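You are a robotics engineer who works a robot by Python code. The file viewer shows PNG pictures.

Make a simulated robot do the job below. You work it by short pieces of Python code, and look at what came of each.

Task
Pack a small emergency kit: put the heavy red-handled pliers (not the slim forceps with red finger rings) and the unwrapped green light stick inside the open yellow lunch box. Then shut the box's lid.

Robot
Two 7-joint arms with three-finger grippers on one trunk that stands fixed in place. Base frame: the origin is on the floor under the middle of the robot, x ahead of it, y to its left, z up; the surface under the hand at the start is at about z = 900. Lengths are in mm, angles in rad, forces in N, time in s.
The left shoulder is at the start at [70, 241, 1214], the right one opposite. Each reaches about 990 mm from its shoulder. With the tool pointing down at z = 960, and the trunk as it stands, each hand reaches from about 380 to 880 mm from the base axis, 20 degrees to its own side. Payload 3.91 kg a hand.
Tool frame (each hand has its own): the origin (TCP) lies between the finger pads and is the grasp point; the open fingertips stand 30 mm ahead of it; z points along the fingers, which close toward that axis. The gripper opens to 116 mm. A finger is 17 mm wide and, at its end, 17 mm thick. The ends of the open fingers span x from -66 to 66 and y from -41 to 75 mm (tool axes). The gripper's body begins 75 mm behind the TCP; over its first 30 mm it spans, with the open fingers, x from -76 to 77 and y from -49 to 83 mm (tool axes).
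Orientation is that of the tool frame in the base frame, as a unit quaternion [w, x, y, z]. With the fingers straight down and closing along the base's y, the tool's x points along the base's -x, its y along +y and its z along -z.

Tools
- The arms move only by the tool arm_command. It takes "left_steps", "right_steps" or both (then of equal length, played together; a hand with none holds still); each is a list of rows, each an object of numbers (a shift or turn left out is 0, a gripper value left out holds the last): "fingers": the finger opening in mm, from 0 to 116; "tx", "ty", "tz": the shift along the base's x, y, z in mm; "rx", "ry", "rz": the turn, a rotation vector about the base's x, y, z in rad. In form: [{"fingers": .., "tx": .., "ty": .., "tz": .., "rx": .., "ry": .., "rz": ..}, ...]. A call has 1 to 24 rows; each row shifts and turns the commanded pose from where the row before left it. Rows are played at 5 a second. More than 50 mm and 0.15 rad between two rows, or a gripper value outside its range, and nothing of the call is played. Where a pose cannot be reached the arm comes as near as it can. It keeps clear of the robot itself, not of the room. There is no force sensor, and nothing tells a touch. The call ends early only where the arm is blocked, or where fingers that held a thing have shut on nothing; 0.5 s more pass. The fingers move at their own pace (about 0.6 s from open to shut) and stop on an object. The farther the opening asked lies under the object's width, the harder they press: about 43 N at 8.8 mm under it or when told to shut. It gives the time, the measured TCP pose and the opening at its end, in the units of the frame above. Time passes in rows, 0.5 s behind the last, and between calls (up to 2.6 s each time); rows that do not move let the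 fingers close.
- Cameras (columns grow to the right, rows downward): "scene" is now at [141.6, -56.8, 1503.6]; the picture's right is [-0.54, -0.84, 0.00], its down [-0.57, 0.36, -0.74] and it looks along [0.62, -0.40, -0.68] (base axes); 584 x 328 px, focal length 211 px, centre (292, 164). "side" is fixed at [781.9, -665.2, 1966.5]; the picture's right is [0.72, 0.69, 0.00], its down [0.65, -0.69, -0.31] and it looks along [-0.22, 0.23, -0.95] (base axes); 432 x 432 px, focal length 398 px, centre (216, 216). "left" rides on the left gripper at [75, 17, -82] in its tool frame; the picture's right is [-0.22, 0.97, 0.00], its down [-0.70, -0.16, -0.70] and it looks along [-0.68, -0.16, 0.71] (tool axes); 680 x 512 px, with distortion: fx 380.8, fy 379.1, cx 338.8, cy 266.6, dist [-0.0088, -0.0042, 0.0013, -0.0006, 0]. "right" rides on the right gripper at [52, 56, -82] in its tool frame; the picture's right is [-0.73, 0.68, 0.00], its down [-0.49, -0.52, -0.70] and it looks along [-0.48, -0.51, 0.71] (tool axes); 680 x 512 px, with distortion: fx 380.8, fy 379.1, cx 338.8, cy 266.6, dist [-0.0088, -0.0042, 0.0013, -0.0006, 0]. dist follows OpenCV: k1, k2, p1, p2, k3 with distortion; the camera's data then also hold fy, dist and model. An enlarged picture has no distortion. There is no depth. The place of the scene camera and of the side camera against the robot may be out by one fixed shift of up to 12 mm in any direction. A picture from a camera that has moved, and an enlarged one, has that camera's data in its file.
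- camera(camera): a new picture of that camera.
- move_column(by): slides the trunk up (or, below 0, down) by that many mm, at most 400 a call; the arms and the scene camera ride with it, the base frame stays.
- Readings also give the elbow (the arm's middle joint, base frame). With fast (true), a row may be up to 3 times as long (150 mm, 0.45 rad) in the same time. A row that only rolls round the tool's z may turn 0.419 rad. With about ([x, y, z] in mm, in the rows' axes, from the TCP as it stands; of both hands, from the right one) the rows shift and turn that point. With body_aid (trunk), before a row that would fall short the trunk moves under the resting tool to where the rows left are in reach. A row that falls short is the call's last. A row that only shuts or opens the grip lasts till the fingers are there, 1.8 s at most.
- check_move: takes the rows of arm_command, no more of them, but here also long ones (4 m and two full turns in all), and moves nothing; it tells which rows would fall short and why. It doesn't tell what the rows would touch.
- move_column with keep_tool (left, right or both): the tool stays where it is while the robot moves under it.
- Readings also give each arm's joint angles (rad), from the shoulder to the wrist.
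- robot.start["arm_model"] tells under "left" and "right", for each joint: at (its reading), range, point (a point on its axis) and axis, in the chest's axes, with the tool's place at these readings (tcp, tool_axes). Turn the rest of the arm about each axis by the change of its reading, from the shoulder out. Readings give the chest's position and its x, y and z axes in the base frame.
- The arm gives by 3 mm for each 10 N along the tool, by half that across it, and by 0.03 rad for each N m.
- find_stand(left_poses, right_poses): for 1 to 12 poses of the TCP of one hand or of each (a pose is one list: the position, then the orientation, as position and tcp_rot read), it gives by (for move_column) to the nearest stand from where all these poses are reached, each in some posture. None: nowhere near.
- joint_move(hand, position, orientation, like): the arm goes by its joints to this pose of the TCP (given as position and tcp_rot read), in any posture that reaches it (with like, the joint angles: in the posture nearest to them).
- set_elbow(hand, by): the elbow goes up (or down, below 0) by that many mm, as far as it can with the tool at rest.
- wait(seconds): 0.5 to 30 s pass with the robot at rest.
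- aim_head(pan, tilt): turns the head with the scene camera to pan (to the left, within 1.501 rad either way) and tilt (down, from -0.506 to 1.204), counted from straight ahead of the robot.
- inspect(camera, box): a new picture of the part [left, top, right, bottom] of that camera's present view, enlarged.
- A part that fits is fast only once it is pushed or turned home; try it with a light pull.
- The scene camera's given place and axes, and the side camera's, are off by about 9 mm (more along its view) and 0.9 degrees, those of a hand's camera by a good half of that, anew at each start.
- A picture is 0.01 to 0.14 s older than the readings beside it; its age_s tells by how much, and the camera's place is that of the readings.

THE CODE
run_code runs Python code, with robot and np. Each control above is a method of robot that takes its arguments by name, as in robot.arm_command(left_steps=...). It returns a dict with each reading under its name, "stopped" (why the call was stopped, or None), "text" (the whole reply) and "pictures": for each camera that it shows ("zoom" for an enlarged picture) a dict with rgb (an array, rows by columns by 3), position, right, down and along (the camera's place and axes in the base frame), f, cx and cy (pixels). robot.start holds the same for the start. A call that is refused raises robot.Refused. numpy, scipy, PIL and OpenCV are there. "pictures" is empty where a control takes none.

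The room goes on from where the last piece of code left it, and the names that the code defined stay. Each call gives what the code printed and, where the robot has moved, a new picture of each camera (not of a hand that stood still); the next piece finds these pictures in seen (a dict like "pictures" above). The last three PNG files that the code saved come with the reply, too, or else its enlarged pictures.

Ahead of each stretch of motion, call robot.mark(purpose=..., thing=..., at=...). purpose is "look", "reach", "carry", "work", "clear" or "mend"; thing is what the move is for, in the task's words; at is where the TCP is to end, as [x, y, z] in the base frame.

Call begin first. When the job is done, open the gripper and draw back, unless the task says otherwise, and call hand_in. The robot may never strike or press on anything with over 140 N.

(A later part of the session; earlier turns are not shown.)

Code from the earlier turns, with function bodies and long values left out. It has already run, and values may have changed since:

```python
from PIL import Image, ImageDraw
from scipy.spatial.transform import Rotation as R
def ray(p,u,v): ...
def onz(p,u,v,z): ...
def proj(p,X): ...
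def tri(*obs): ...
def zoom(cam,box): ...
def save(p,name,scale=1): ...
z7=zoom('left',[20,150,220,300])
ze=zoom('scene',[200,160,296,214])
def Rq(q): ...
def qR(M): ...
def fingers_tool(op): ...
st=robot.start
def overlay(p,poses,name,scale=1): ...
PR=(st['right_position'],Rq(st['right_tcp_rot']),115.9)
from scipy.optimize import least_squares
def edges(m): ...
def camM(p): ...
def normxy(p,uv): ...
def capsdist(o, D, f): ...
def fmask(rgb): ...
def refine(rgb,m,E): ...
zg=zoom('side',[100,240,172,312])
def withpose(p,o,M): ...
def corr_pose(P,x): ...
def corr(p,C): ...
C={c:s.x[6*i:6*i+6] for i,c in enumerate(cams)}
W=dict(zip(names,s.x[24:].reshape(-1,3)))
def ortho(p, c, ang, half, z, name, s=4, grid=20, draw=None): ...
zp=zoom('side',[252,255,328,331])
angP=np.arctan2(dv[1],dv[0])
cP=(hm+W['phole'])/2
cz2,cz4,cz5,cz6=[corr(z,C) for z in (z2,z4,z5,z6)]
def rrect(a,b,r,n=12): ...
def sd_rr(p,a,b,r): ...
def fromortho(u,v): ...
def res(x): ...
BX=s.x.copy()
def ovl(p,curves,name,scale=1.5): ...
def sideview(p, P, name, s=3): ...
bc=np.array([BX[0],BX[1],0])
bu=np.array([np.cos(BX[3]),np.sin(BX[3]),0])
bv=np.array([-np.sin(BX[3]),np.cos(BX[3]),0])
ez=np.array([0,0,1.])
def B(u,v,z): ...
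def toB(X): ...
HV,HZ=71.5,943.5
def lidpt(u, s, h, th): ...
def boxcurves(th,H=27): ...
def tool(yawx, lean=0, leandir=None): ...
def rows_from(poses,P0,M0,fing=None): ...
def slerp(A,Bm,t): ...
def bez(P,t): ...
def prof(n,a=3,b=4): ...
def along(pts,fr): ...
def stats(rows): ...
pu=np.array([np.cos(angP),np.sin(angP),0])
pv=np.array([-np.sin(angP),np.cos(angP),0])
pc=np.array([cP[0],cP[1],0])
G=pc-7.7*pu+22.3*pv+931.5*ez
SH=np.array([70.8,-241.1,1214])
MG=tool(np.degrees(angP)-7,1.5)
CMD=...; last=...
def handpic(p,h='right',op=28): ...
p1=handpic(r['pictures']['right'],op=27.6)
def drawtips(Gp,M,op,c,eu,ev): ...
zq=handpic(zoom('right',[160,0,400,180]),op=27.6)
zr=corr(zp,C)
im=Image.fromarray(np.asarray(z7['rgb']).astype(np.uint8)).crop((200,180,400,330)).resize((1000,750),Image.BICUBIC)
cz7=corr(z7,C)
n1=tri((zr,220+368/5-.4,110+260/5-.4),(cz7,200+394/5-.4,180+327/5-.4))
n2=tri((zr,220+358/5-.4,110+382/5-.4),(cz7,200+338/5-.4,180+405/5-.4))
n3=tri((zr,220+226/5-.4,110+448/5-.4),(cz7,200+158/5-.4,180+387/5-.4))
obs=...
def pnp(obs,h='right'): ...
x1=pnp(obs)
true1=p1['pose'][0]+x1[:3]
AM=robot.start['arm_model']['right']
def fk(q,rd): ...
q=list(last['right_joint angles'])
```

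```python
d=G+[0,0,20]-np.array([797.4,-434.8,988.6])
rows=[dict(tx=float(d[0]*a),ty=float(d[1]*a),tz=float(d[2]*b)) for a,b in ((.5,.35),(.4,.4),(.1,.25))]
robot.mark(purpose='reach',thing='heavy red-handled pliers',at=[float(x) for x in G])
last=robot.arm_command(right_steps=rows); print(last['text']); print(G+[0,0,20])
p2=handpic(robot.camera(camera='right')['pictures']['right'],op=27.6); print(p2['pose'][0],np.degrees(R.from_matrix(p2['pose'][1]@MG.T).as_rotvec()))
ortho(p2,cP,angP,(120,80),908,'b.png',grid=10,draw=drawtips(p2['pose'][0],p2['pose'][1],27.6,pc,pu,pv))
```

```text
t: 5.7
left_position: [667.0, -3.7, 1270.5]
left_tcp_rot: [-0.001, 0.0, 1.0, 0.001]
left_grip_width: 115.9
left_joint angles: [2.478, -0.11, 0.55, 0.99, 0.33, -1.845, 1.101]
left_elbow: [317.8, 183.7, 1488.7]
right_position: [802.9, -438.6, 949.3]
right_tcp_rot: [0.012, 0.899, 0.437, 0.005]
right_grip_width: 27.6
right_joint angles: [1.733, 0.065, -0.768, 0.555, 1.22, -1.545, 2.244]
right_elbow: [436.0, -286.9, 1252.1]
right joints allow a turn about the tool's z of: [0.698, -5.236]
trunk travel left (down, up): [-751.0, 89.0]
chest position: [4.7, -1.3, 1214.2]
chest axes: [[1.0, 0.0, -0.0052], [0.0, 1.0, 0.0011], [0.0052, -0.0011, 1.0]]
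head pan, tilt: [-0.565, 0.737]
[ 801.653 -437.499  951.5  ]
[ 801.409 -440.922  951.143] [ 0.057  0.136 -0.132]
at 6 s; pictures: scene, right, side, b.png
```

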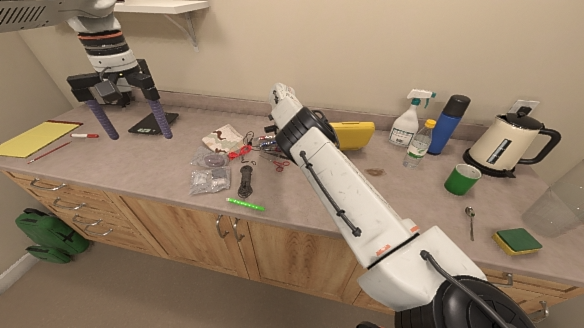

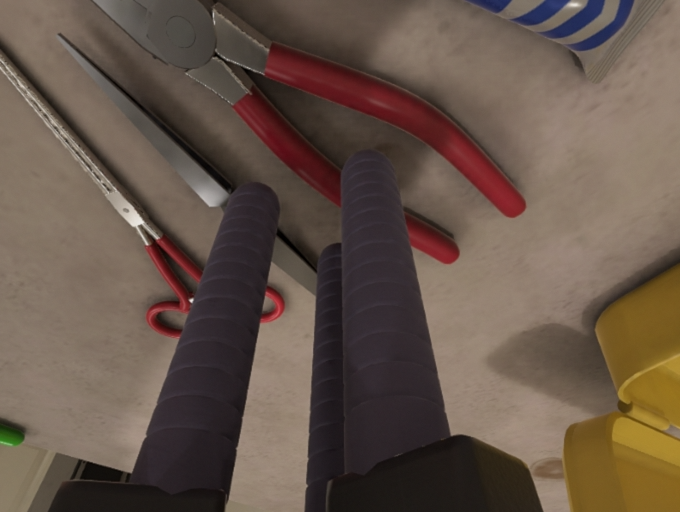

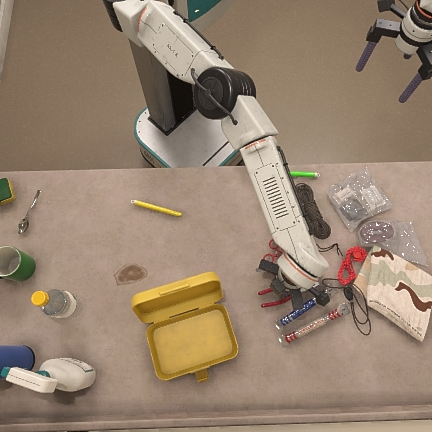

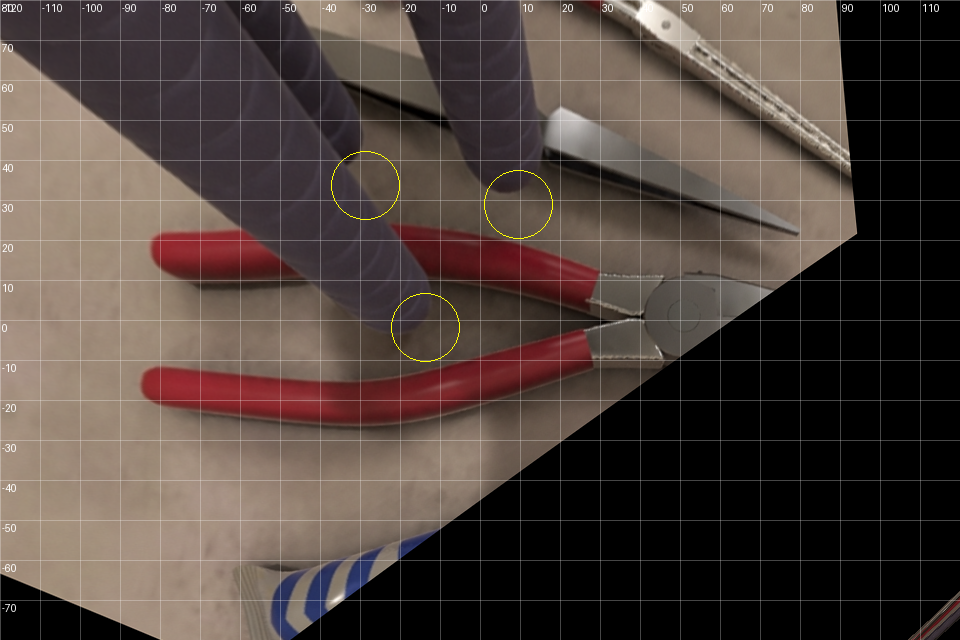

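```python
obs=[(p2,186,74,n1[0],.4),(p2,216,54,n2[0],.4),(p2,264,73,n3[0],.4),(p2,125.5,210.5,W['fpiv'],.4),(p2,58,35,W['ttip'],.7),(p2,445,248,W['h1'],.9),(p2,510,201,W['h2'],.9),(p2,171,319,W['ring1'],.9),(p2,260,304,W['ring2'],.9),(p2,12,435,W['gend'],2),(p2,531,467,onz(corr(zg,C),200,141,901),4)]
x2=pnp(obs); true2=p2['pose'][0]+x2[:3]; print(true2,last['right_position'])
q2=corr(p2,{'right':x2}); P2=corr_pose(p2['pose'],x2)
print([ (P2[0]+P2[1]@f).round(1) for f in fingers_tool(27.6)])
ortho(q2,cP,angP,(120,80),908,'b.png',grid=10,draw=drawtips(P2[0],P2[1],27.6,pc,pu,pv))
```

```text
[1.794 3.339 0.496] [-0.54   0.052  0.157] [ 0.3 -1.4  0.1 -1.2 -0.6  2.2  0.5 -1.2 -1.2 -0.2  0.1  1.3 -0.6  1.5
  3.9  1.3 -3.7 -0.5  2.   1.  -1.3  1.4  0.4  0.8  0.1 -1.9  0.2  0.5] [0.24  0.268 0.512]
[ 803.203 -437.584  951.639] [802.9, -438.6, 949.3]
[array([ 821.1, -451.9,  930.8]), array([ 782.9, -446.4,  930. ]), array([ 806.7, -416. ,  929.7])]
at 6 s; pictures: b.png
```

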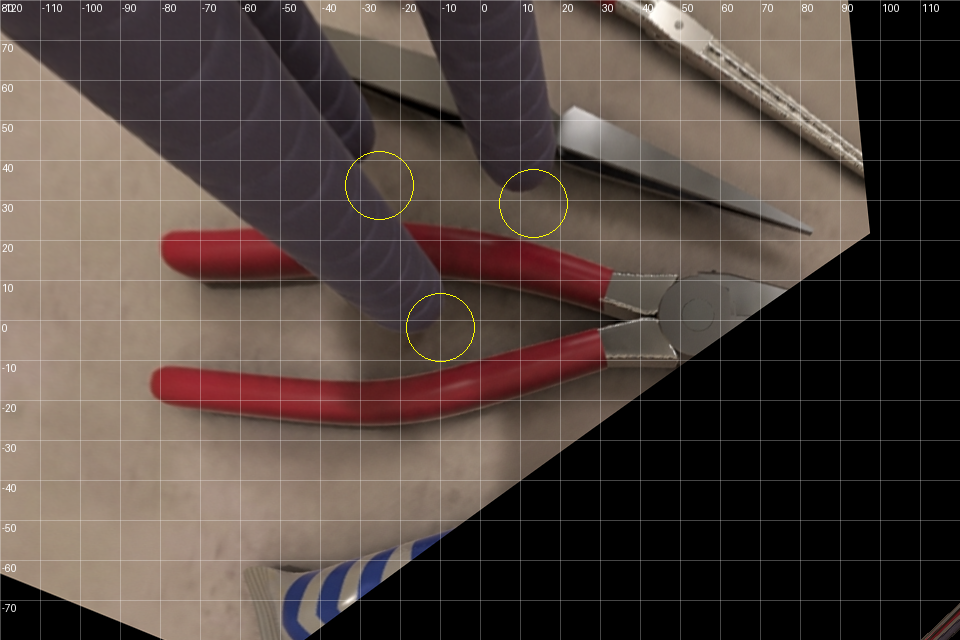

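```python
d=1.5*pv
rows=[dict(tx=float(d[0]),ty=float(d[1]),tz=-8),dict(tz=-8),dict(tz=-4),dict(tz=0),dict(fingers=0)]
last=robot.arm_command(right_steps=rows); print(last['text'],last['stopped'])
p3=handpic(robot.camera(camera='right')['pictures']['right'],op=last['right_grip_width']); print(p3['pose'][0],np.degrees(R.from_matrix(p3['pose'][1]@MG.T).as_rotvec()))
z=zoom('right',[140,20,560,335])
```

```text
t: 7.0
left_position: [667.0, -3.8, 1270.5]
left_tcp_rot: [-0.001, 0.0, 1.0, 0.001]
left_grip_width: 115.9
left_joint angles: [2.478, -0.11, 0.55, 0.988, 0.33, -1.845, 1.101]
left_elbow: [318.1, 179.3, 1485.6]
right_position: [803.1, -437.4, 930.8]
right_tcp_rot: [0.012, 0.899, 0.437, 0.005]
right_grip_width: 17.2
right_joint angles: [1.703, 0.07, -0.759, 0.541, 1.215, -1.52, 2.239]
right_elbow: [439.5, -289.1, 1237.4]
right joints allow a turn about the tool's z of: [0.698, -5.236]
trunk travel left (down, up): [-751.0, 89.0]
chest position: [4.5, -1.3, 1214.2]
chest axes: [[1.0, 0.0, -0.005], [0.0, 1.0, 0.0012], [0.005, -0.0012, 1.0]]
head pan, tilt: [-0.565, 0.737] None
[ 802.341 -440.035  932.193] [ 0.174  0.113 -0.146]
at 7 s; pictures: scene, right, side, 046_zoom.png
```

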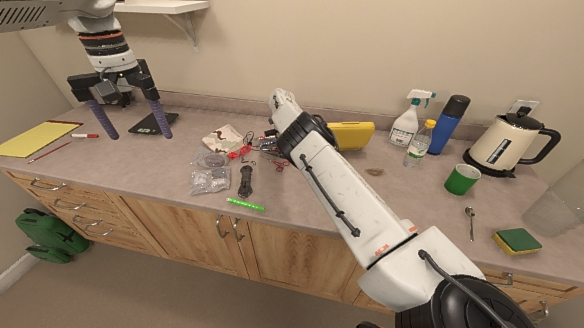

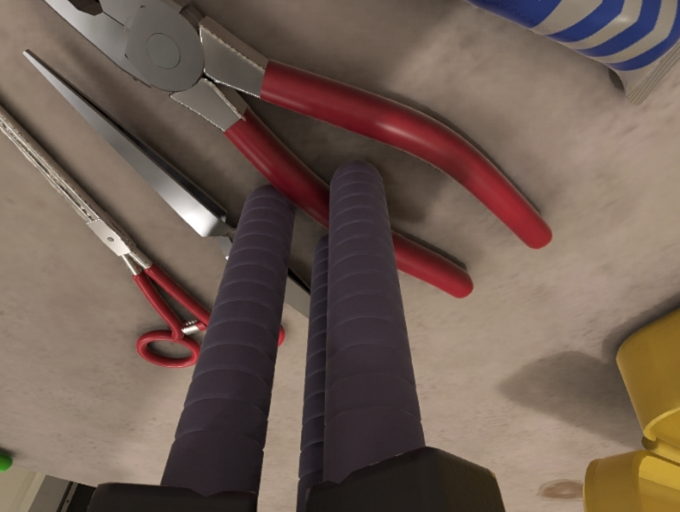

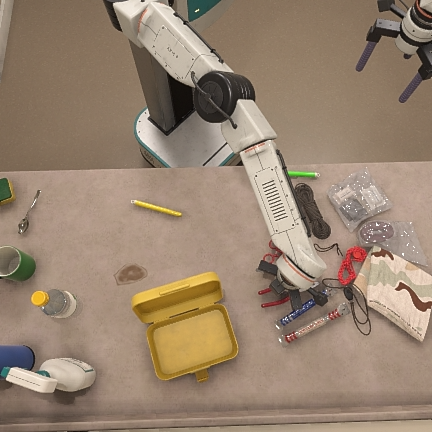

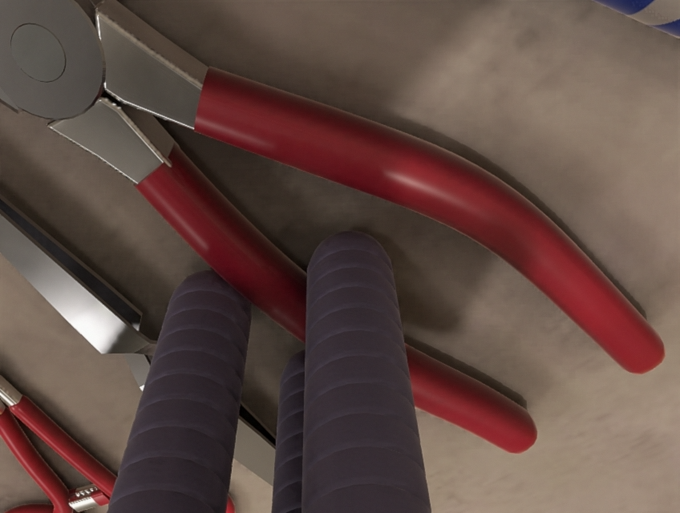

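```python
def cur(): return np.array(last['right_position']),Rq(last['right_tcp_rot'])
def go(poses,fing=None,start=None,extra=[],run=True):
    global last,CMD
    P0,M0=start or cur()
    rows=rows_from(poses,P0,M0,fing)+extra; s=stats(rows)
    c=robot.check_move(right_steps=rows); print(s,c['text'],'wrist',max(np.linalg.norm(p-225*M[:,2]-SH) for p,M in poses).round(0))
    if run and c['text'].startswith('every row') and s[0]<=50 and s[1]<=0.15:
        last=robot.arm_command(right_steps=rows); CMD=poses[-1]
        print('stopped',last['stopped'],'t',last['t'],'pos',last['right_position'],'aim',poses[-1][0].round(1),'grip',last['right_grip_width'],'q',last['right_joint angles'],'elbow',last['right_elbow'],'chest',last['chest position'])
def hp(): return handpic(robot.camera(camera='right')['pictures']['right'],op=last['right_grip_width'])
yawG=np.degrees(angP)-7
PLACE1=B(-13,-9,934)
robot.mark(purpose='carry',thing='heavy red-handled pliers',at=[float(x) for x in PLACE1])
P0,M0=cur()
go([(P0+[0,0,dz],tool(yawG,l)) for dz,l in ((4,1.5),(13,1.5),(26,2.3),(36,3.2))])
p4=hp(); z=zoom('right',[140,20,560,335])
```

```text
(np.float64(13.0), np.float64(0.016), 4) every row is in reach wrist 755.0
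stopped None t 8.3 pos [802.2, -439.1, 967.1] aim [ 803.1 -437.4  966.8] grip 16.6 q [1.77, 0.017, -0.838, 0.637, 1.281, -1.522, 2.196] elbow [437.5, -273.4, 1265.9] chest [4.8, -1.2, 1213.8]
at 8 s; pictures: scene, right, side, 051_zoom.png
```

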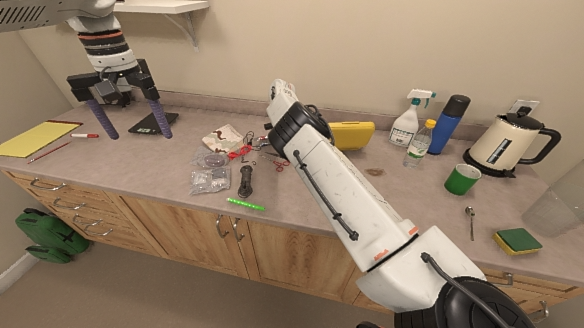

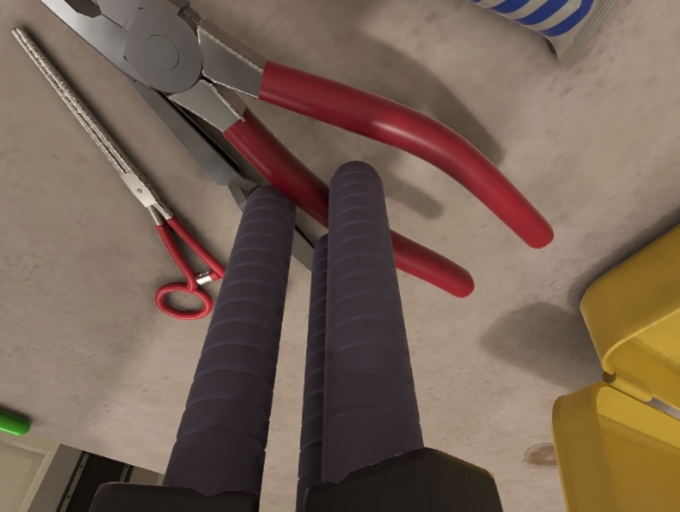

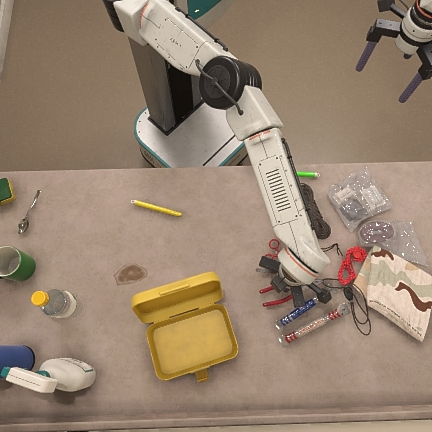

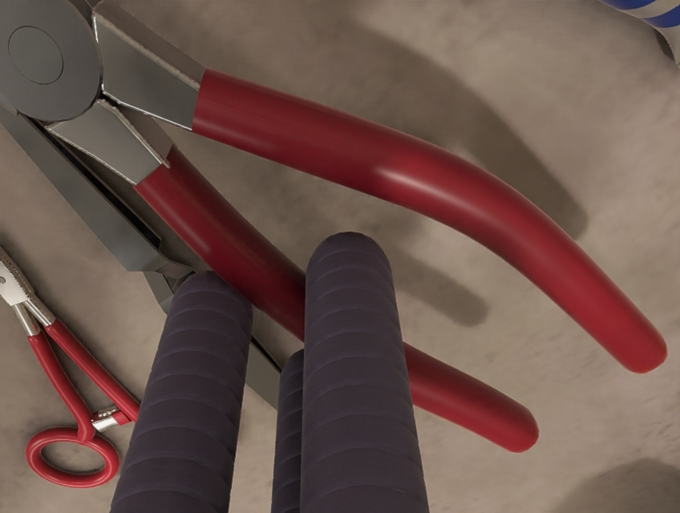

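```python
Pp,Mp,_=p3['pose']
zt=Pp[2]-30.8  # counter height in that picture's frame
pt=lambda u,v,h: Mp.T@(onz(p3,u,v,zt+h)-Pp)
tp=dict(piv=pt(162,51,11.5),h1=pt(457,280,6.5),h2=pt(535,231,6.5)); print(tp)
hmt=(tp['h1']+tp['h2'])/2; ax=tp['piv']-hmt; ax[2]=0; print(np.linalg.norm(ax)); ax/=np.linalg.norm(ax); print(np.degrees(np.arctan2(ax[1],ax[0])))
ay=np.cross([0,0,1],ax); ct=tp['piv']-ax*53.7; ct[2]=25
PLI=np.array([ct+ax*u-ay*v+[0,0,dz] for u,v in [(-77,16),(-72,21),(-30,23.7),(0,21),(33,12),(60,11),(91,3),(91,-3),(60,-10),(31,-10),(-30,-25),(-74,-21),(-79,-16)] for dz in (5.5,)])
rr=rrect(104.8,68.9,23.8); rrd=along(np.c_[rr,np.zeros(len(rr))],np.linspace(0,1,200))[:,:2]
def lidcloud(th): return np.array([lidpt(a,HV-b,h,th) for a,b in rrd for h in (0,8,16,25)]+[lidpt(a,146,5,th) for a in range(-35,36,5)]+[lidpt(a,s,28,th) for a in range(-90,91,10) for s in range(15,131,10)])
LID=lidcloud(np.radians(104)); RIM=np.array([B(a*.98,b*.97,z) for a,b in rrd for z in (943.5,930,915)])
def segd(P,a,b):
    d=b-a; t=np.clip((P-a)@d/(d@d+1e-9),0,1); return np.linalg.norm(P-a-t[:,None]*d,axis=1)
def hand_caps(p,M,op):
    T=lambda v:p+M@np.array(v,float); out=[]
    for f,a in zip(fingers_tool(op),np.radians([90,210,330])):
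        e=np.array([np.cos(a),np.sin(a),0])
        out+=[('finger',T(f),T([f[0],f[1],-62]),8.5),('block',T(f*[1,1,0]+4*e+[0,0,-70]),T(f*[1,1,0]+4*e+[0,0,-80]),17),('arm',T([0,0,-95]),T(70*e+[0,0,-95]),16)]
    out+=[('body',T([0,0,-100]),T([0,0,-190]),36),('cam',T([54,62,-88]),T([54,62,-88]),24),('aux',T([-42,24,-85]),T([-42,24,-105]),22)]
    w=T([0,0,-225]); dd=SH+[0,0,60]-w; dd/=np.linalg.norm(dd); out+=[('fore',w,w+300*dd,52)]
    return out
def clear(p,M,op,cloud):
    o={}
    for n,a,b,r in hand_caps(p,M,op): o[n]=min(o.get(n,1e9),int(segd(cloud,a,b).min()-r))
    return o
def needlean(p,yaw,dmax=746):
    for l in np.arange(0,60,.25):
        if np.linalg.norm(p-225*tool(yaw,l)[:,2]-SH)<=dmax: return l
yawP=np.degrees(BX[3])+np.degrees(np.arctan2(ax[1],ax[0])); print(yawP)
for z in (1010,980,934):
    p=B(-13,-9,z); l=needlean(p,yawP); M=tool(yawP,l); b=toB(p+PLI@M.T)
    print(z,l,clear(p,M,28,LID),clear(p,M,28,RIM)['finger'],b.min(0),b.max(0),[round((p+M@f)[2]-8.5,1) for f in fingers_tool(17)])
P0,M0=cur(); print(toB(P0))
curve=[bez([P0,B(262,25,1015),B(190,-30,1025),B(20,-12,1030),B(-13,-9,992)],t) for t in np.linspace(0,1,200)]
pts=along(curve,prof(15,3,4))
for p in pts:
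    l=needlean(p,yawP); M=tool(yawP,l); b=toB(p+PLI@M.T); print(toB(p).round(0),l,min(clear(p,M,17,LID).items(),key=lambda k:k[1]),b.min(0).round(0))
```

```text
{'piv': array([62.257, 13.605, 19.688]), 'h1': array([-62.393,  12.679,  24.522]), 'h2': array([-62.315,  46.778,  25.298])}
125.64923756897888
-7.372362694620125
53.53363077358554
1010 18.0 {'finger': 75, 'block': 57, 'arm': 29, 'body': 51, 'cam': 132, 'aux': 84, 'fore': 91} 52 [-86.621 -62.444 980.891] [ 83.161 -16.088 996.696] [np.float64(986.3), np.float64(978.4), np.float64(978.4)]
980 18.0 {'finger': 65, 'block': 62, 'arm': 32, 'body': 42, 'cam': 128, 'aux': 77, 'fore': 62} 29 [-86.621 -62.444 950.891] [ 83.161 -16.088 966.696] [np.float64(956.3), np.float64(948.4), np.float64(948.4)]
934 18.75 {'finger': 51, 'block': 49, 'arm': 31, 'body': 25, 'cam': 125, 'aux': 78, 'fore': 18} 21 [-86.645 -62.618 905.012] [ 83.118 -16.46  921.454] [np.float64(910.6), np.float64(902.4), np.float64(902.4)]
[266.588  64.78  967.1  ]
[266.  60. 973.] 4.75 ('arm', 90) [193.  11. 943.]
[261.  49. 983.] 7.25 ('arm', 87) [188.  -1. 953.]
[248.  34. 996.] 10.5 ('arm', 77) [175. -17. 966.]
[ 228.   19. 1006.] 13.25 ('arm', 62) [154. -33. 976.]
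[ 204.    8. 1012.] 15.0 ('arm', 46) [130. -45. 983.]
[ 178.    0. 1016.] 16.0 ('arm', 35) [104. -53. 987.]
[ 151.   -6. 1018.] 16.75 ('arm', 32) [ 78. -59. 989.]
[ 124.  -10. 1019.] 17.25 ('arm', 34) [ 51. -63. 990.]
[  97.  -12. 1019.] 17.5 ('arm', 35) [ 23. -65. 990.]
[  70.  -13. 1017.] 17.75 ('arm', 35) [ -4. -66. 988.]
[  43.  -13. 1014.] 17.75 ('arm', 34) [-31. -66. 985.]
[  19.  -12. 1009.] 17.75 ('arm', 32) [-55. -65. 979.]
[   2.  -10. 1002.] 18.0 ('arm', 29) [-72. -64. 973.]
[ -9.  -9. 996.] 18.0 ('arm', 29) [-82. -63. 967.]
[-13.  -9. 992.] 18.0 ('arm', 29) [-87. -62. 963.]
at 8 s; pictures: none, as the robot has not moved
```

```python
PLACE1=B(-11.5,-1,935)
curve=[bez([P0,B(262,28,1008),B(190,-22,1015),B(20,-6,1022),B(-11.5,-1,988)],t) for t in np.linspace(0,1,200)]
fr=prof(14,3,4); pts=along(curve,fr)
ls=[min(16.5,max(3.2,needlean(p,yawP))) for p in pts]; ls[-3:]=[16.3,16.4,16.5]; ls=np.maximum.accumulate(ls); print(ls)
poses=[(p,tool(yawG+(yawP-yawG)*t,l)) for p,l,t in zip(pts,ls,fr)]
print([min(clear(p,M,17,LID).values()) for p,M in poses],[toB(p+PLI@M.T).min(0)[[0,2]].round(0).tolist() for p,M in poses])
robot.mark(purpose='carry',thing='heavy red-handled pliers',at=[float(x) for x in PLACE1])
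go(poses)
p5=hp()
P0,M0=cur(); print(toB(P0),toB(p5['pose'][0]))
ovl(p5,boxcurves(np.radians(104),24)+[(p5['pose'][0]+(PLI-[0,0,5.5])@p5['pose'][1].T,'lime')],'a.png')
zs=zoom('side',[120,260,250,390]); zs['cam']='side'; ovl(corr(zs,C),boxcurves(np.radians(104),24)+[(P0+(PLI-[0,0,5.5])@M0.T,'lime')],'b.png',2)
```

```text
[ 4.75  7.5  10.5  12.75 14.25 15.   15.5  15.75 15.75 15.75 16.   16.3
 16.4  16.5 ]
[91, 87, 73, 54, 36, 26, 26, 29, 29, 29, 27, 24, 23, 24] [[191.0, 943.0], [185.0, 953.0], [169.0, 964.0], [145.0, 972.0], [118.0, 977.0], [90.0, 980.0], [61.0, 982.0], [32.0, 982.0], [4.0, 981.0], [-25.0, 978.0], [-50.0, 974.0], [-69.0, 969.0], [-80.0, 963.0], [-85.0, 959.0]]
(np.float64(29.0), np.float64(0.052), 14) every row is in reach wrist 746.0
stopped None t 12.0 pos [724.7, -713.3, 986.4] aim [ 724.5 -714.1  988. ] grip 16.6 q [1.826, 0.354, -0.916, 0.696, 1.248, -1.223, 1.644] elbow [399.7, -393.2, 1278.6] chest [6.7, -2.1, 1212.9]
[-10.698  -0.826 986.4  ] [-13.905  -0.959 987.332]
at 12 s; pictures: scene, right, side, a.png, b.png
```

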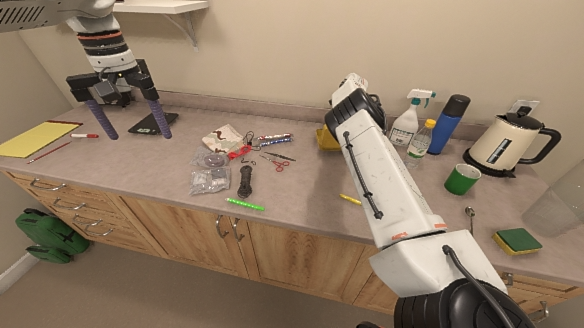

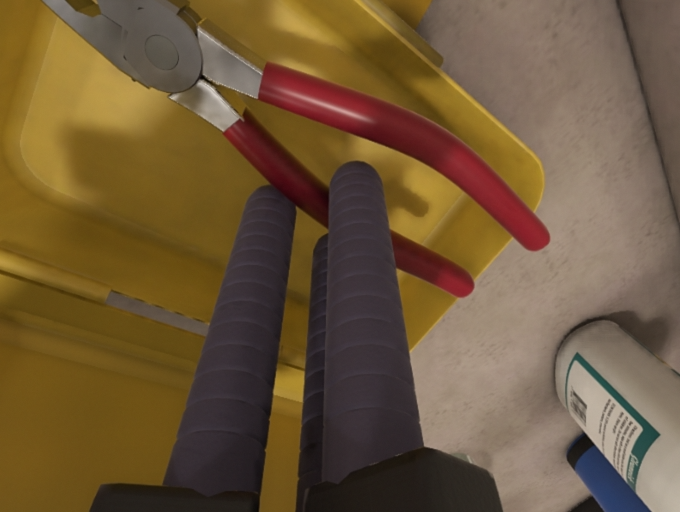

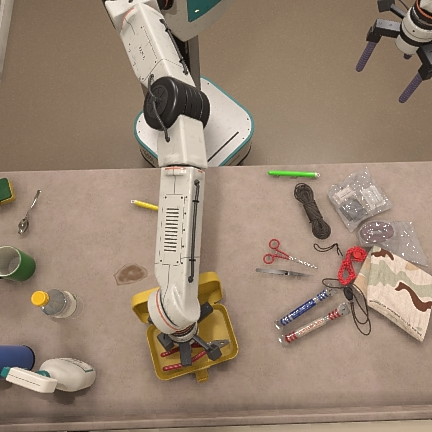

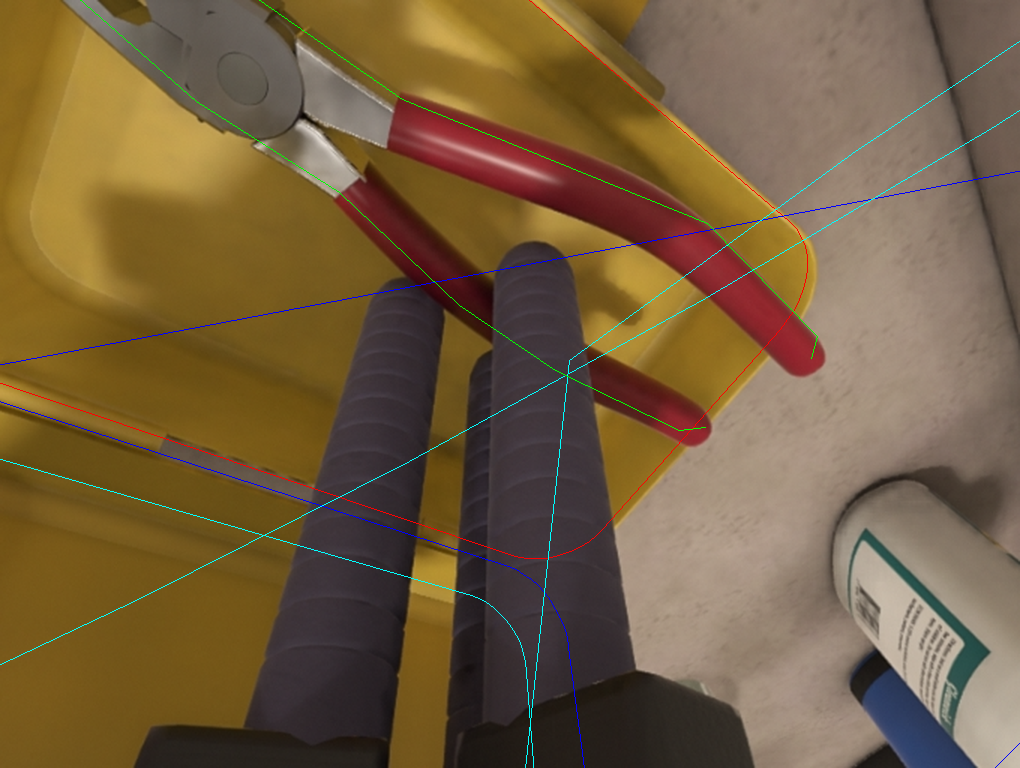

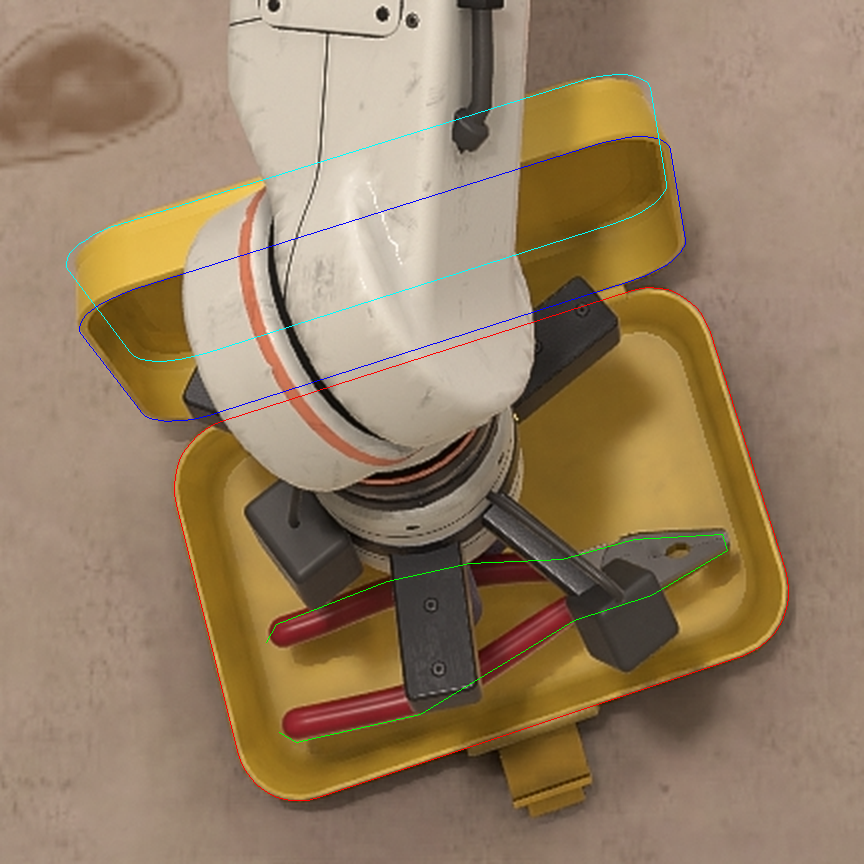

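```python
rimp=[(565,12),(660,97),(740,166),(802,224),(817,272),(775,345),(735,391),(680,453),(625,513)]
def res(x):
    q=corr(p5,{'right':x}); o=[sd_rr(toB(onz(q,u/1.5,v/1.5,943.5))[:2],104.8,68.9,23.8)/.5 for u,v in rimp[2:]]
    o+=list((toB(onz(q,166/1.5,437/1.5,943.5))[:2]-toB(onz(cz2,263,162,943.5))[:2])/1)
    return np.r_[o,(x[:3]-[1,3,0])/2,(x[3:]-np.radians([-.5,.1,.14]))/0.003]
s=least_squares(res,np.zeros(6),x_scale=[1,1,1,.001,.001,.001]); print(s.x[:3],np.degrees(s.x[3:]),s.fun.round(1),toB(p5['pose'][0]+s.x[:3]))
q5=corr(p5,{'right':s.x})
for z in (900,903,906,909):
    print(z,[toB(onz(q5,u/1.5,v/1.5,z))[:2].round(1).tolist() for u,v in ((50,120),(72,35),(130,303),(250,347),(640,362))],[toB(onz(cz2,*fromortho(*k),z))[:2].round(1).tolist() for k in ((805,420),(480,229),(184,420))])
```

```text
[ 0.323  4.601 -0.197] [-0.531  0.099  0.067] [ 0.6 -0.1 -0.1 -0.6  0.1  0.5 -0.3 -0.8  0.5 -0.3  0.8 -0.1 -0.2 -0.
 -0.4] [ -9.728   0.996 987.134]
900 [[94.6, 19.1], [95.4, -3.0], [63.4, 59.8], [27.7, 57.7], [-100.1, -3.7]] [[92.6, -2.4], [-3.8, 57.5], [-94.3, 2.2]]
903 [[93.6, 18.2], [94.4, -3.6], [62.9, 58.1], [27.8, 56.1], [-97.9, -4.3]] [[92.5, -2.5], [-3.6, 57.3], [-93.9, 2.1]]
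906 [[92.7, 17.2], [93.4, -4.2], [62.4, 56.5], [27.9, 54.5], [-95.7, -4.9]] [[92.4, -2.6], [-3.4, 57.0], [-93.5, 2.0]]
909 [[91.7, 16.2], [92.4, -4.8], [62.0, 54.9], [28.0, 52.9], [-93.5, -5.5]] [[92.3, -2.7], [-3.3, 56.8], [-93.1, 2.0]]
at 12 s; pictures: none, as the robot has not moved
```

```python
P0,M0=cur()
tgt=P0+[0,0,-50.5]-0.5*bu-0.5*bv; M1=tool(yawP,17)
fr=prof(6,1,3)
poses=[(P0+(tgt-P0)*t,slerp(M0,M1,t)) for t in fr]
print(clear(tgt,M1,26,LID))
go(poses)
p6=hp(); z=zoom('side',[120,260,250,390])
```

```text
{'finger': 45, 'block': 48, 'arm': 30, 'body': 24, 'cam': 122, 'aux': 75, 'fore': 22}
(np.float64(11.5), np.float64(0.002), 6) every row is in reach wrist 744.0
stopped None t 13.5 pos [724.7, -713.2, 937.5] aim [ 724.9 -714.   935.9] grip 16.6 q [1.758, 0.358, -0.881, 0.705, 1.244, -1.129, 1.59] elbow [406.3, -395.1, 1255.2] chest [6.7, -2.0, 1212.9]
at 14 s; pictures: scene, right, side, 061_zoom.png
```

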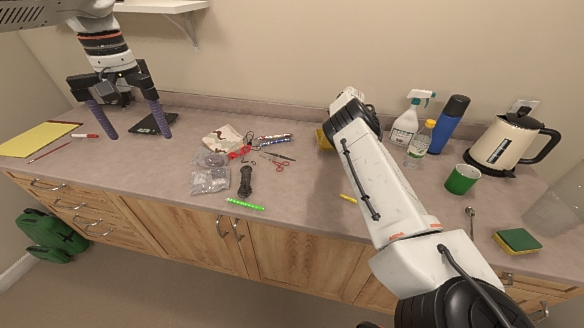

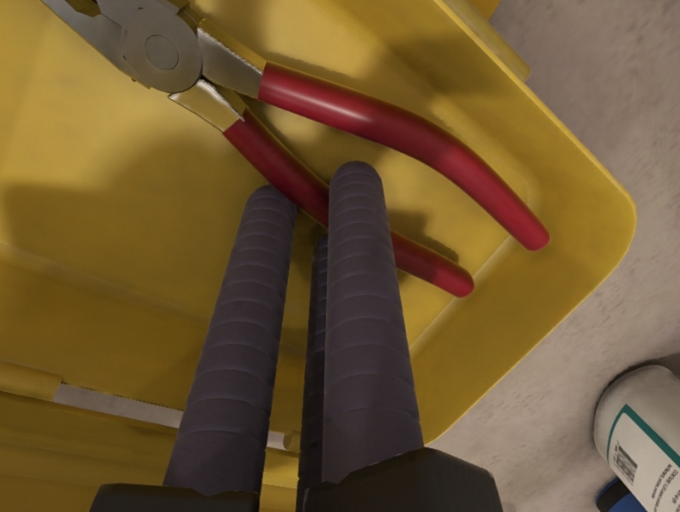

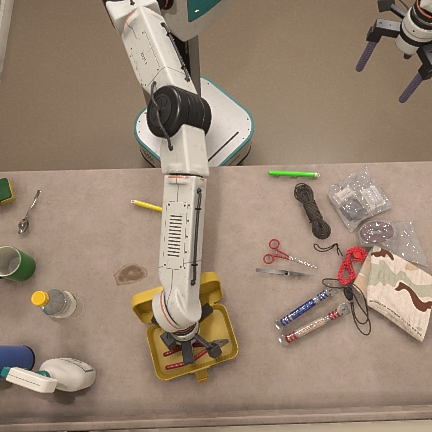

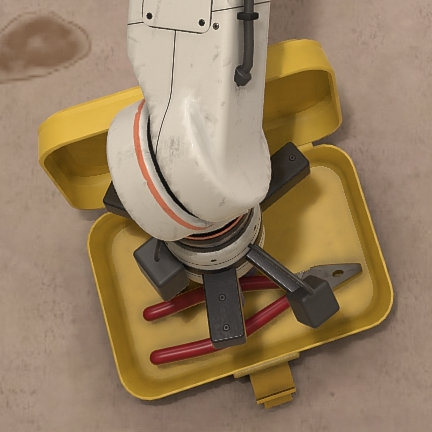

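```python
robot.mark(purpose='clear',thing='heavy red-handled pliers',at=[float(x) for x in PLACE1])
last=robot.arm_command(right_steps=[dict(tz=-1.5,fingers=14),dict(fingers=18),dict(fingers=22),dict(fingers=26)]); print(last['right_position'],last['right_grip_width'],last['stopped'],last['t'])
zt_=zoom('side',[258,138,330,210]); zt_['cam']='side'
dv=W['gring']-W['gend']; angS=np.arctan2(dv[1],dv[0]); cS=(W['gring']+W['gend'])/2; print(cS,np.degrees(angS))
ortho(corr(zt_,C),cS,angS,(100,50),907.5,'a.png',grid=10,s=5)
ortho(corr(ze,C),cS,angS,(100,50),907.5,'b.png',grid=10,s=5)
```

```text
[725.4, -713.5, 936.5] 25.8 None 15.0
[ 617.314 -167.976  907.014] 40.56891732087949
at 15 s; pictures: scene, right, side, a.png, b.png
```

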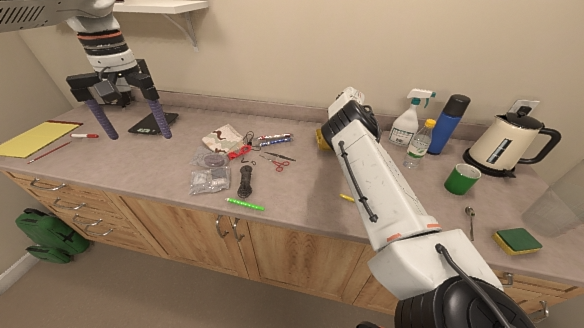

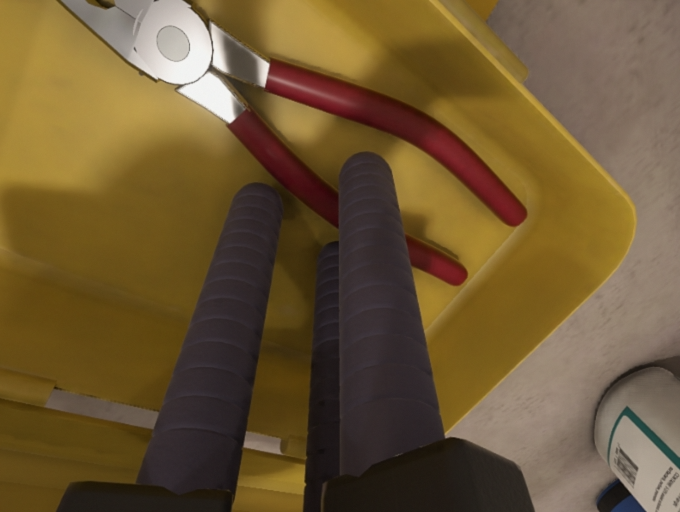

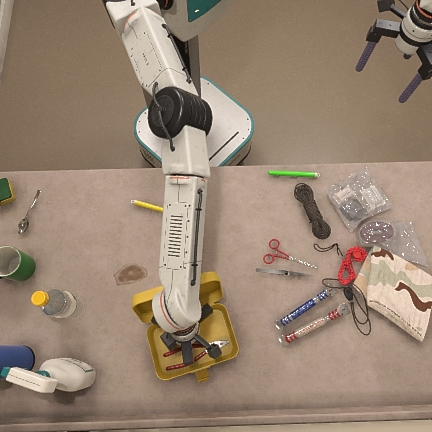

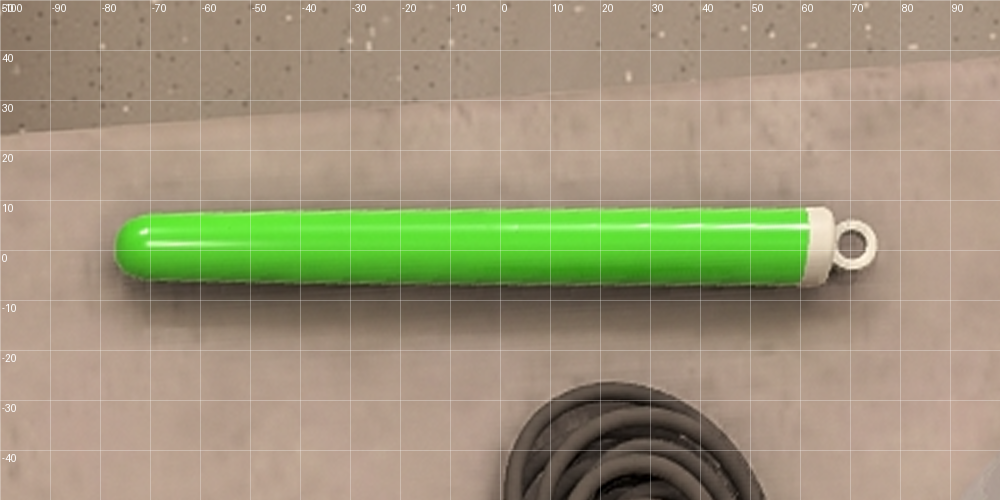

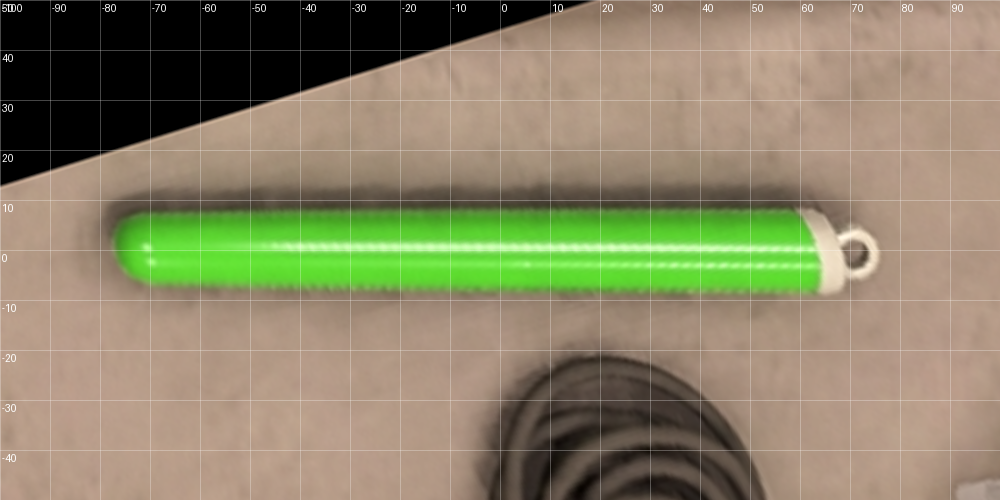

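```python
su=np.array([np.cos(angS),np.sin(angS),0]); sv=np.array([-np.sin(angS),np.cos(angS),0]); sc=np.array([cS[0],cS[1],0]); yawS=np.degrees(angS)
GS=sc-12*su+6*sv+931.5*ez; print(GS,toB(GS))
P0,M0=cur(); preS=GS+[0,0,30]
c1=[bez([P0,P0+[0,0,60]+5*bv,B(5,-2,1012),B(90,-4,1015)],t) for t in np.linspace(0,1,100)]
c2=[bez([B(90,-4,1015),B(290,-8,1022),GS+[0,0,125]-20*bv,preS],t) for t in np.linspace(0,1,200)]
w=np.array([6,14,24,32,38,42,44,44,44,44,44,44,44,44,44,40,34,26,16,7]); pts=along(c1+c2,np.cumsum(w)/w.sum())
ls=np.array([needlean(p,yawP) for p in pts]); print(ls)
l2=[]; l=17
for i in range(len(pts)):
    l=max(ls[i:].max(),l-(0.3 if i<6 else 3.2),0); l2.append(l)
ys=np.interp(np.arange(len(pts)),[7,17],[yawP,yawS])
poses=[(p,tool(y,l)) for p,y,l in zip(pts,ys,l2)]
fing=[None]*10+[30,34,38,42]+[None]*6
for p,M in poses: print(toB(p).round(0),min(clear(p,M,42,LID).values()),min(clear(p,M,26,RIM).values()))
go(poses,fing,run=False)
```

```text
[ 604.296 -171.222  931.5  ] [404.436 367.967 931.5  ]
[16.25 15.75 15.25 15.   15.   15.25 14.   10.75  5.5   0.    0.    0.
  0.    0.    0.    0.    0.    0.    0.    0.  ]
[-10.  -1. 943.] 26 30
[-10.  -0. 957.] 30 31
[ -4.   1. 981.] 25 38
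[  18.   -1. 1003.] 23 51
[  56.   -3. 1013.] 28 44
[  99.   -4. 1015.] 30 42
[ 143.    3. 1017.] 27 46
[ 184.   21. 1020.] 36 74
[ 221.   47. 1023.] 63 107
[ 253.   78. 1025.] 96 143
[ 282.  113. 1026.] 119 182
[ 308.  150. 1027.] 145 216
[ 331.  188. 1026.] 172 251
[ 352.  228. 1023.] 204 286
[ 370.  269. 1018.] 238 318
[ 385.  306. 1010.] 269 343
[396. 336. 997.] 291 362
[402. 357. 982.] 304 372
[404. 366. 968.] 310 374
[404. 368. 962.] 311 374
(np.float64(45.0), np.float64(0.06), 20) every row is in reach wrist 746.0
at 15 s; pictures: scene, side
```

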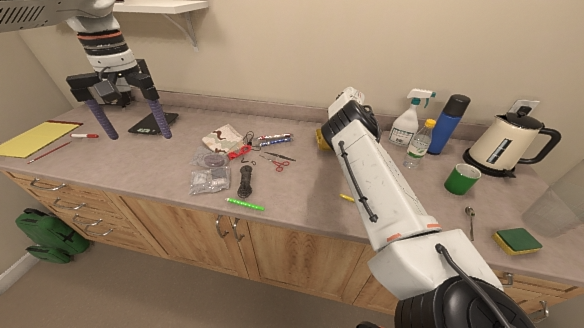

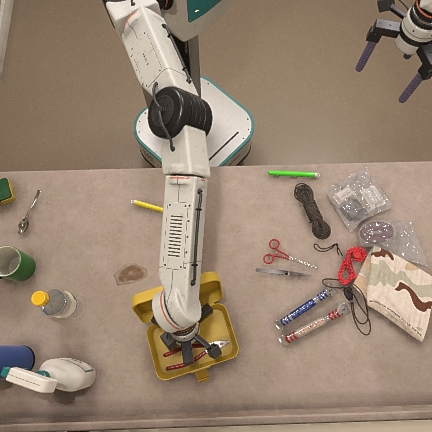

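```python
robot.mark(purpose='reach',thing='unwrapped green light stick',at=[float(x) for x in GS])
go(poses,fing)
p7=hp(); P0,M0=cur(); print(p7['pose'][0],np.degrees(R.from_matrix(M0@tool(yawS,0).T).as_rotvec()))
ortho(p7,cS,angS,(100,60),907.3,'a.png',grid=10,s=5,draw=drawtips(p7['pose'][0],p7['pose'][1],last['right_grip_width'],sc,su,sv))
zs=zoom('side',[120,260,250,390]); zs['cam']='side'; ortho(corr(zs,C),bc,BX[3],(130,100),910,'b.png',grid=10,s=3.5)
```

```text
(np.float64(45.0), np.float64(0.06), 20) every row is in reach wrist 746.0
stopped None t 21.4 pos [604.7, -172.7, 960.9] aim [ 604.3 -171.2  961.5] grip 41.7 q [2.445, -0.209, 0.002, 1.761, 0.469, -0.799, 2.573] elbow [326.7, -166.4, 1472.3] chest [5.3, -0.7, 1213.9]
[ 602.867 -173.065  962.66 ] [0.47  0.051 0.034]
at 21 s; pictures: scene, right, side, a.png, b.png
```

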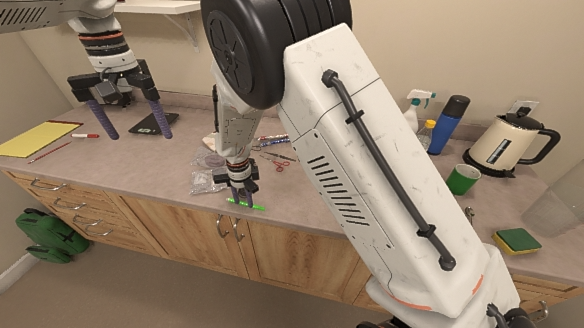

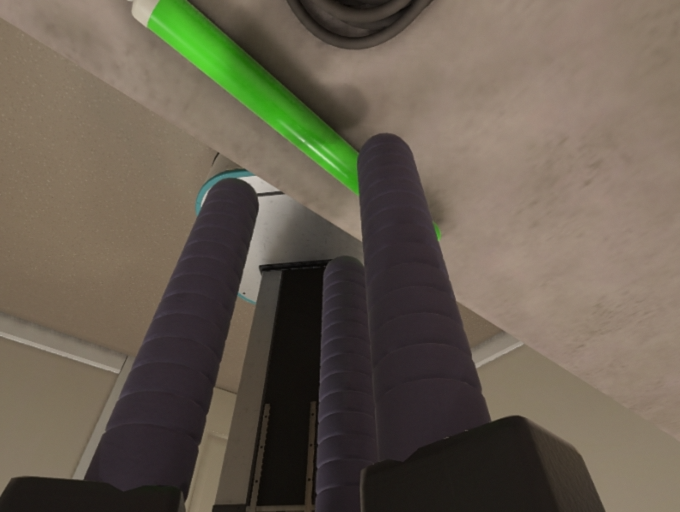

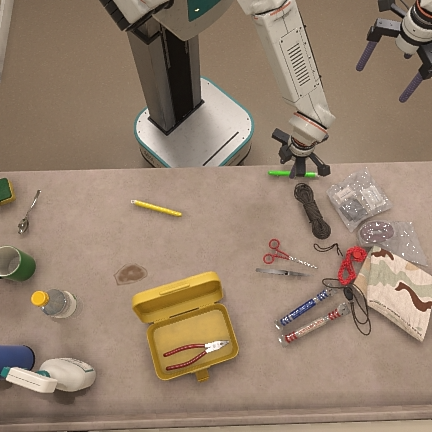

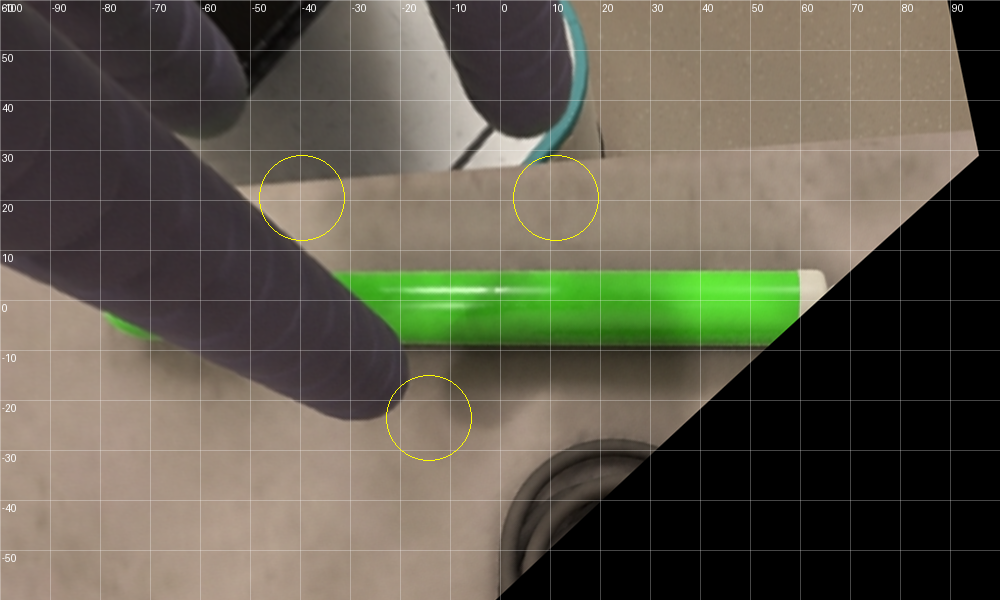

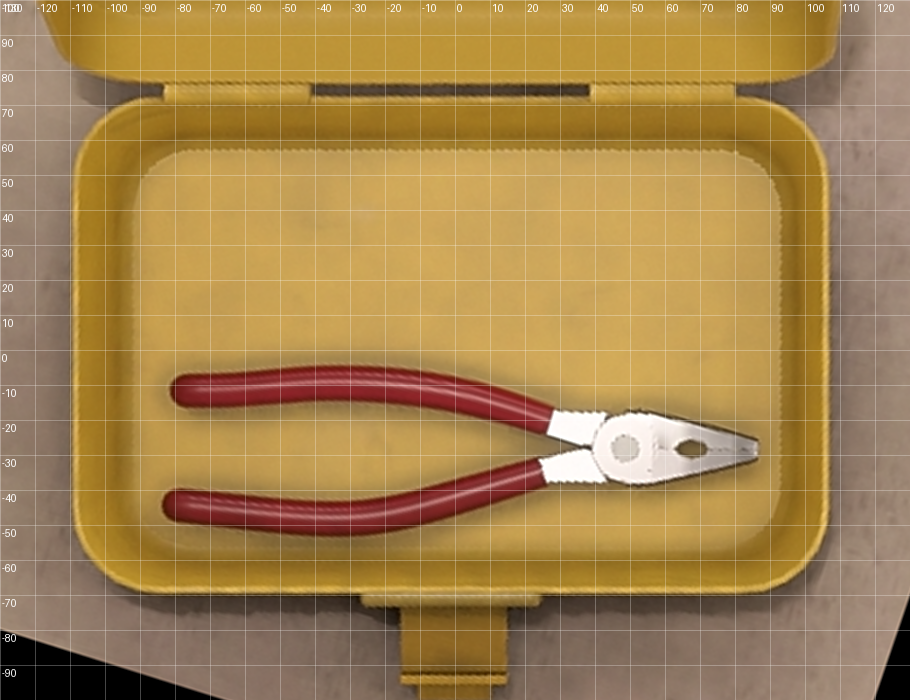

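```python
P0,M0=cur(); tgt=P0-1.5*sv+1*su; tgt[2]=931.3; MS=tool(yawS,0)
poses=[(P0+(tgt-P0)*t,slerp(M0,MS,t)) for t in (0.3,0.65,0.88,1)]
go(poses,[None,None,None,36],extra=[dict(fingers=29),dict(fingers=18)])
p8=hp(); z=zoom('right',[100,0,520,315])
```

```text
(np.float64(10.4), np.float64(0.003), 6) every row is in reach wrist 543.0
stopped None t 23.7 pos [605.8, -173.4, 930.4] aim [ 606.4 -173.2  931.3] grip 21.4 q [2.379, -0.22, -0.009, 1.747, 0.463, -0.735, 2.55] elbow [344.2, -162.8, 1453.8] chest [5.4, -0.9, 1213.8]
at 24 s; pictures: scene, right, side, 076_zoom.png
```

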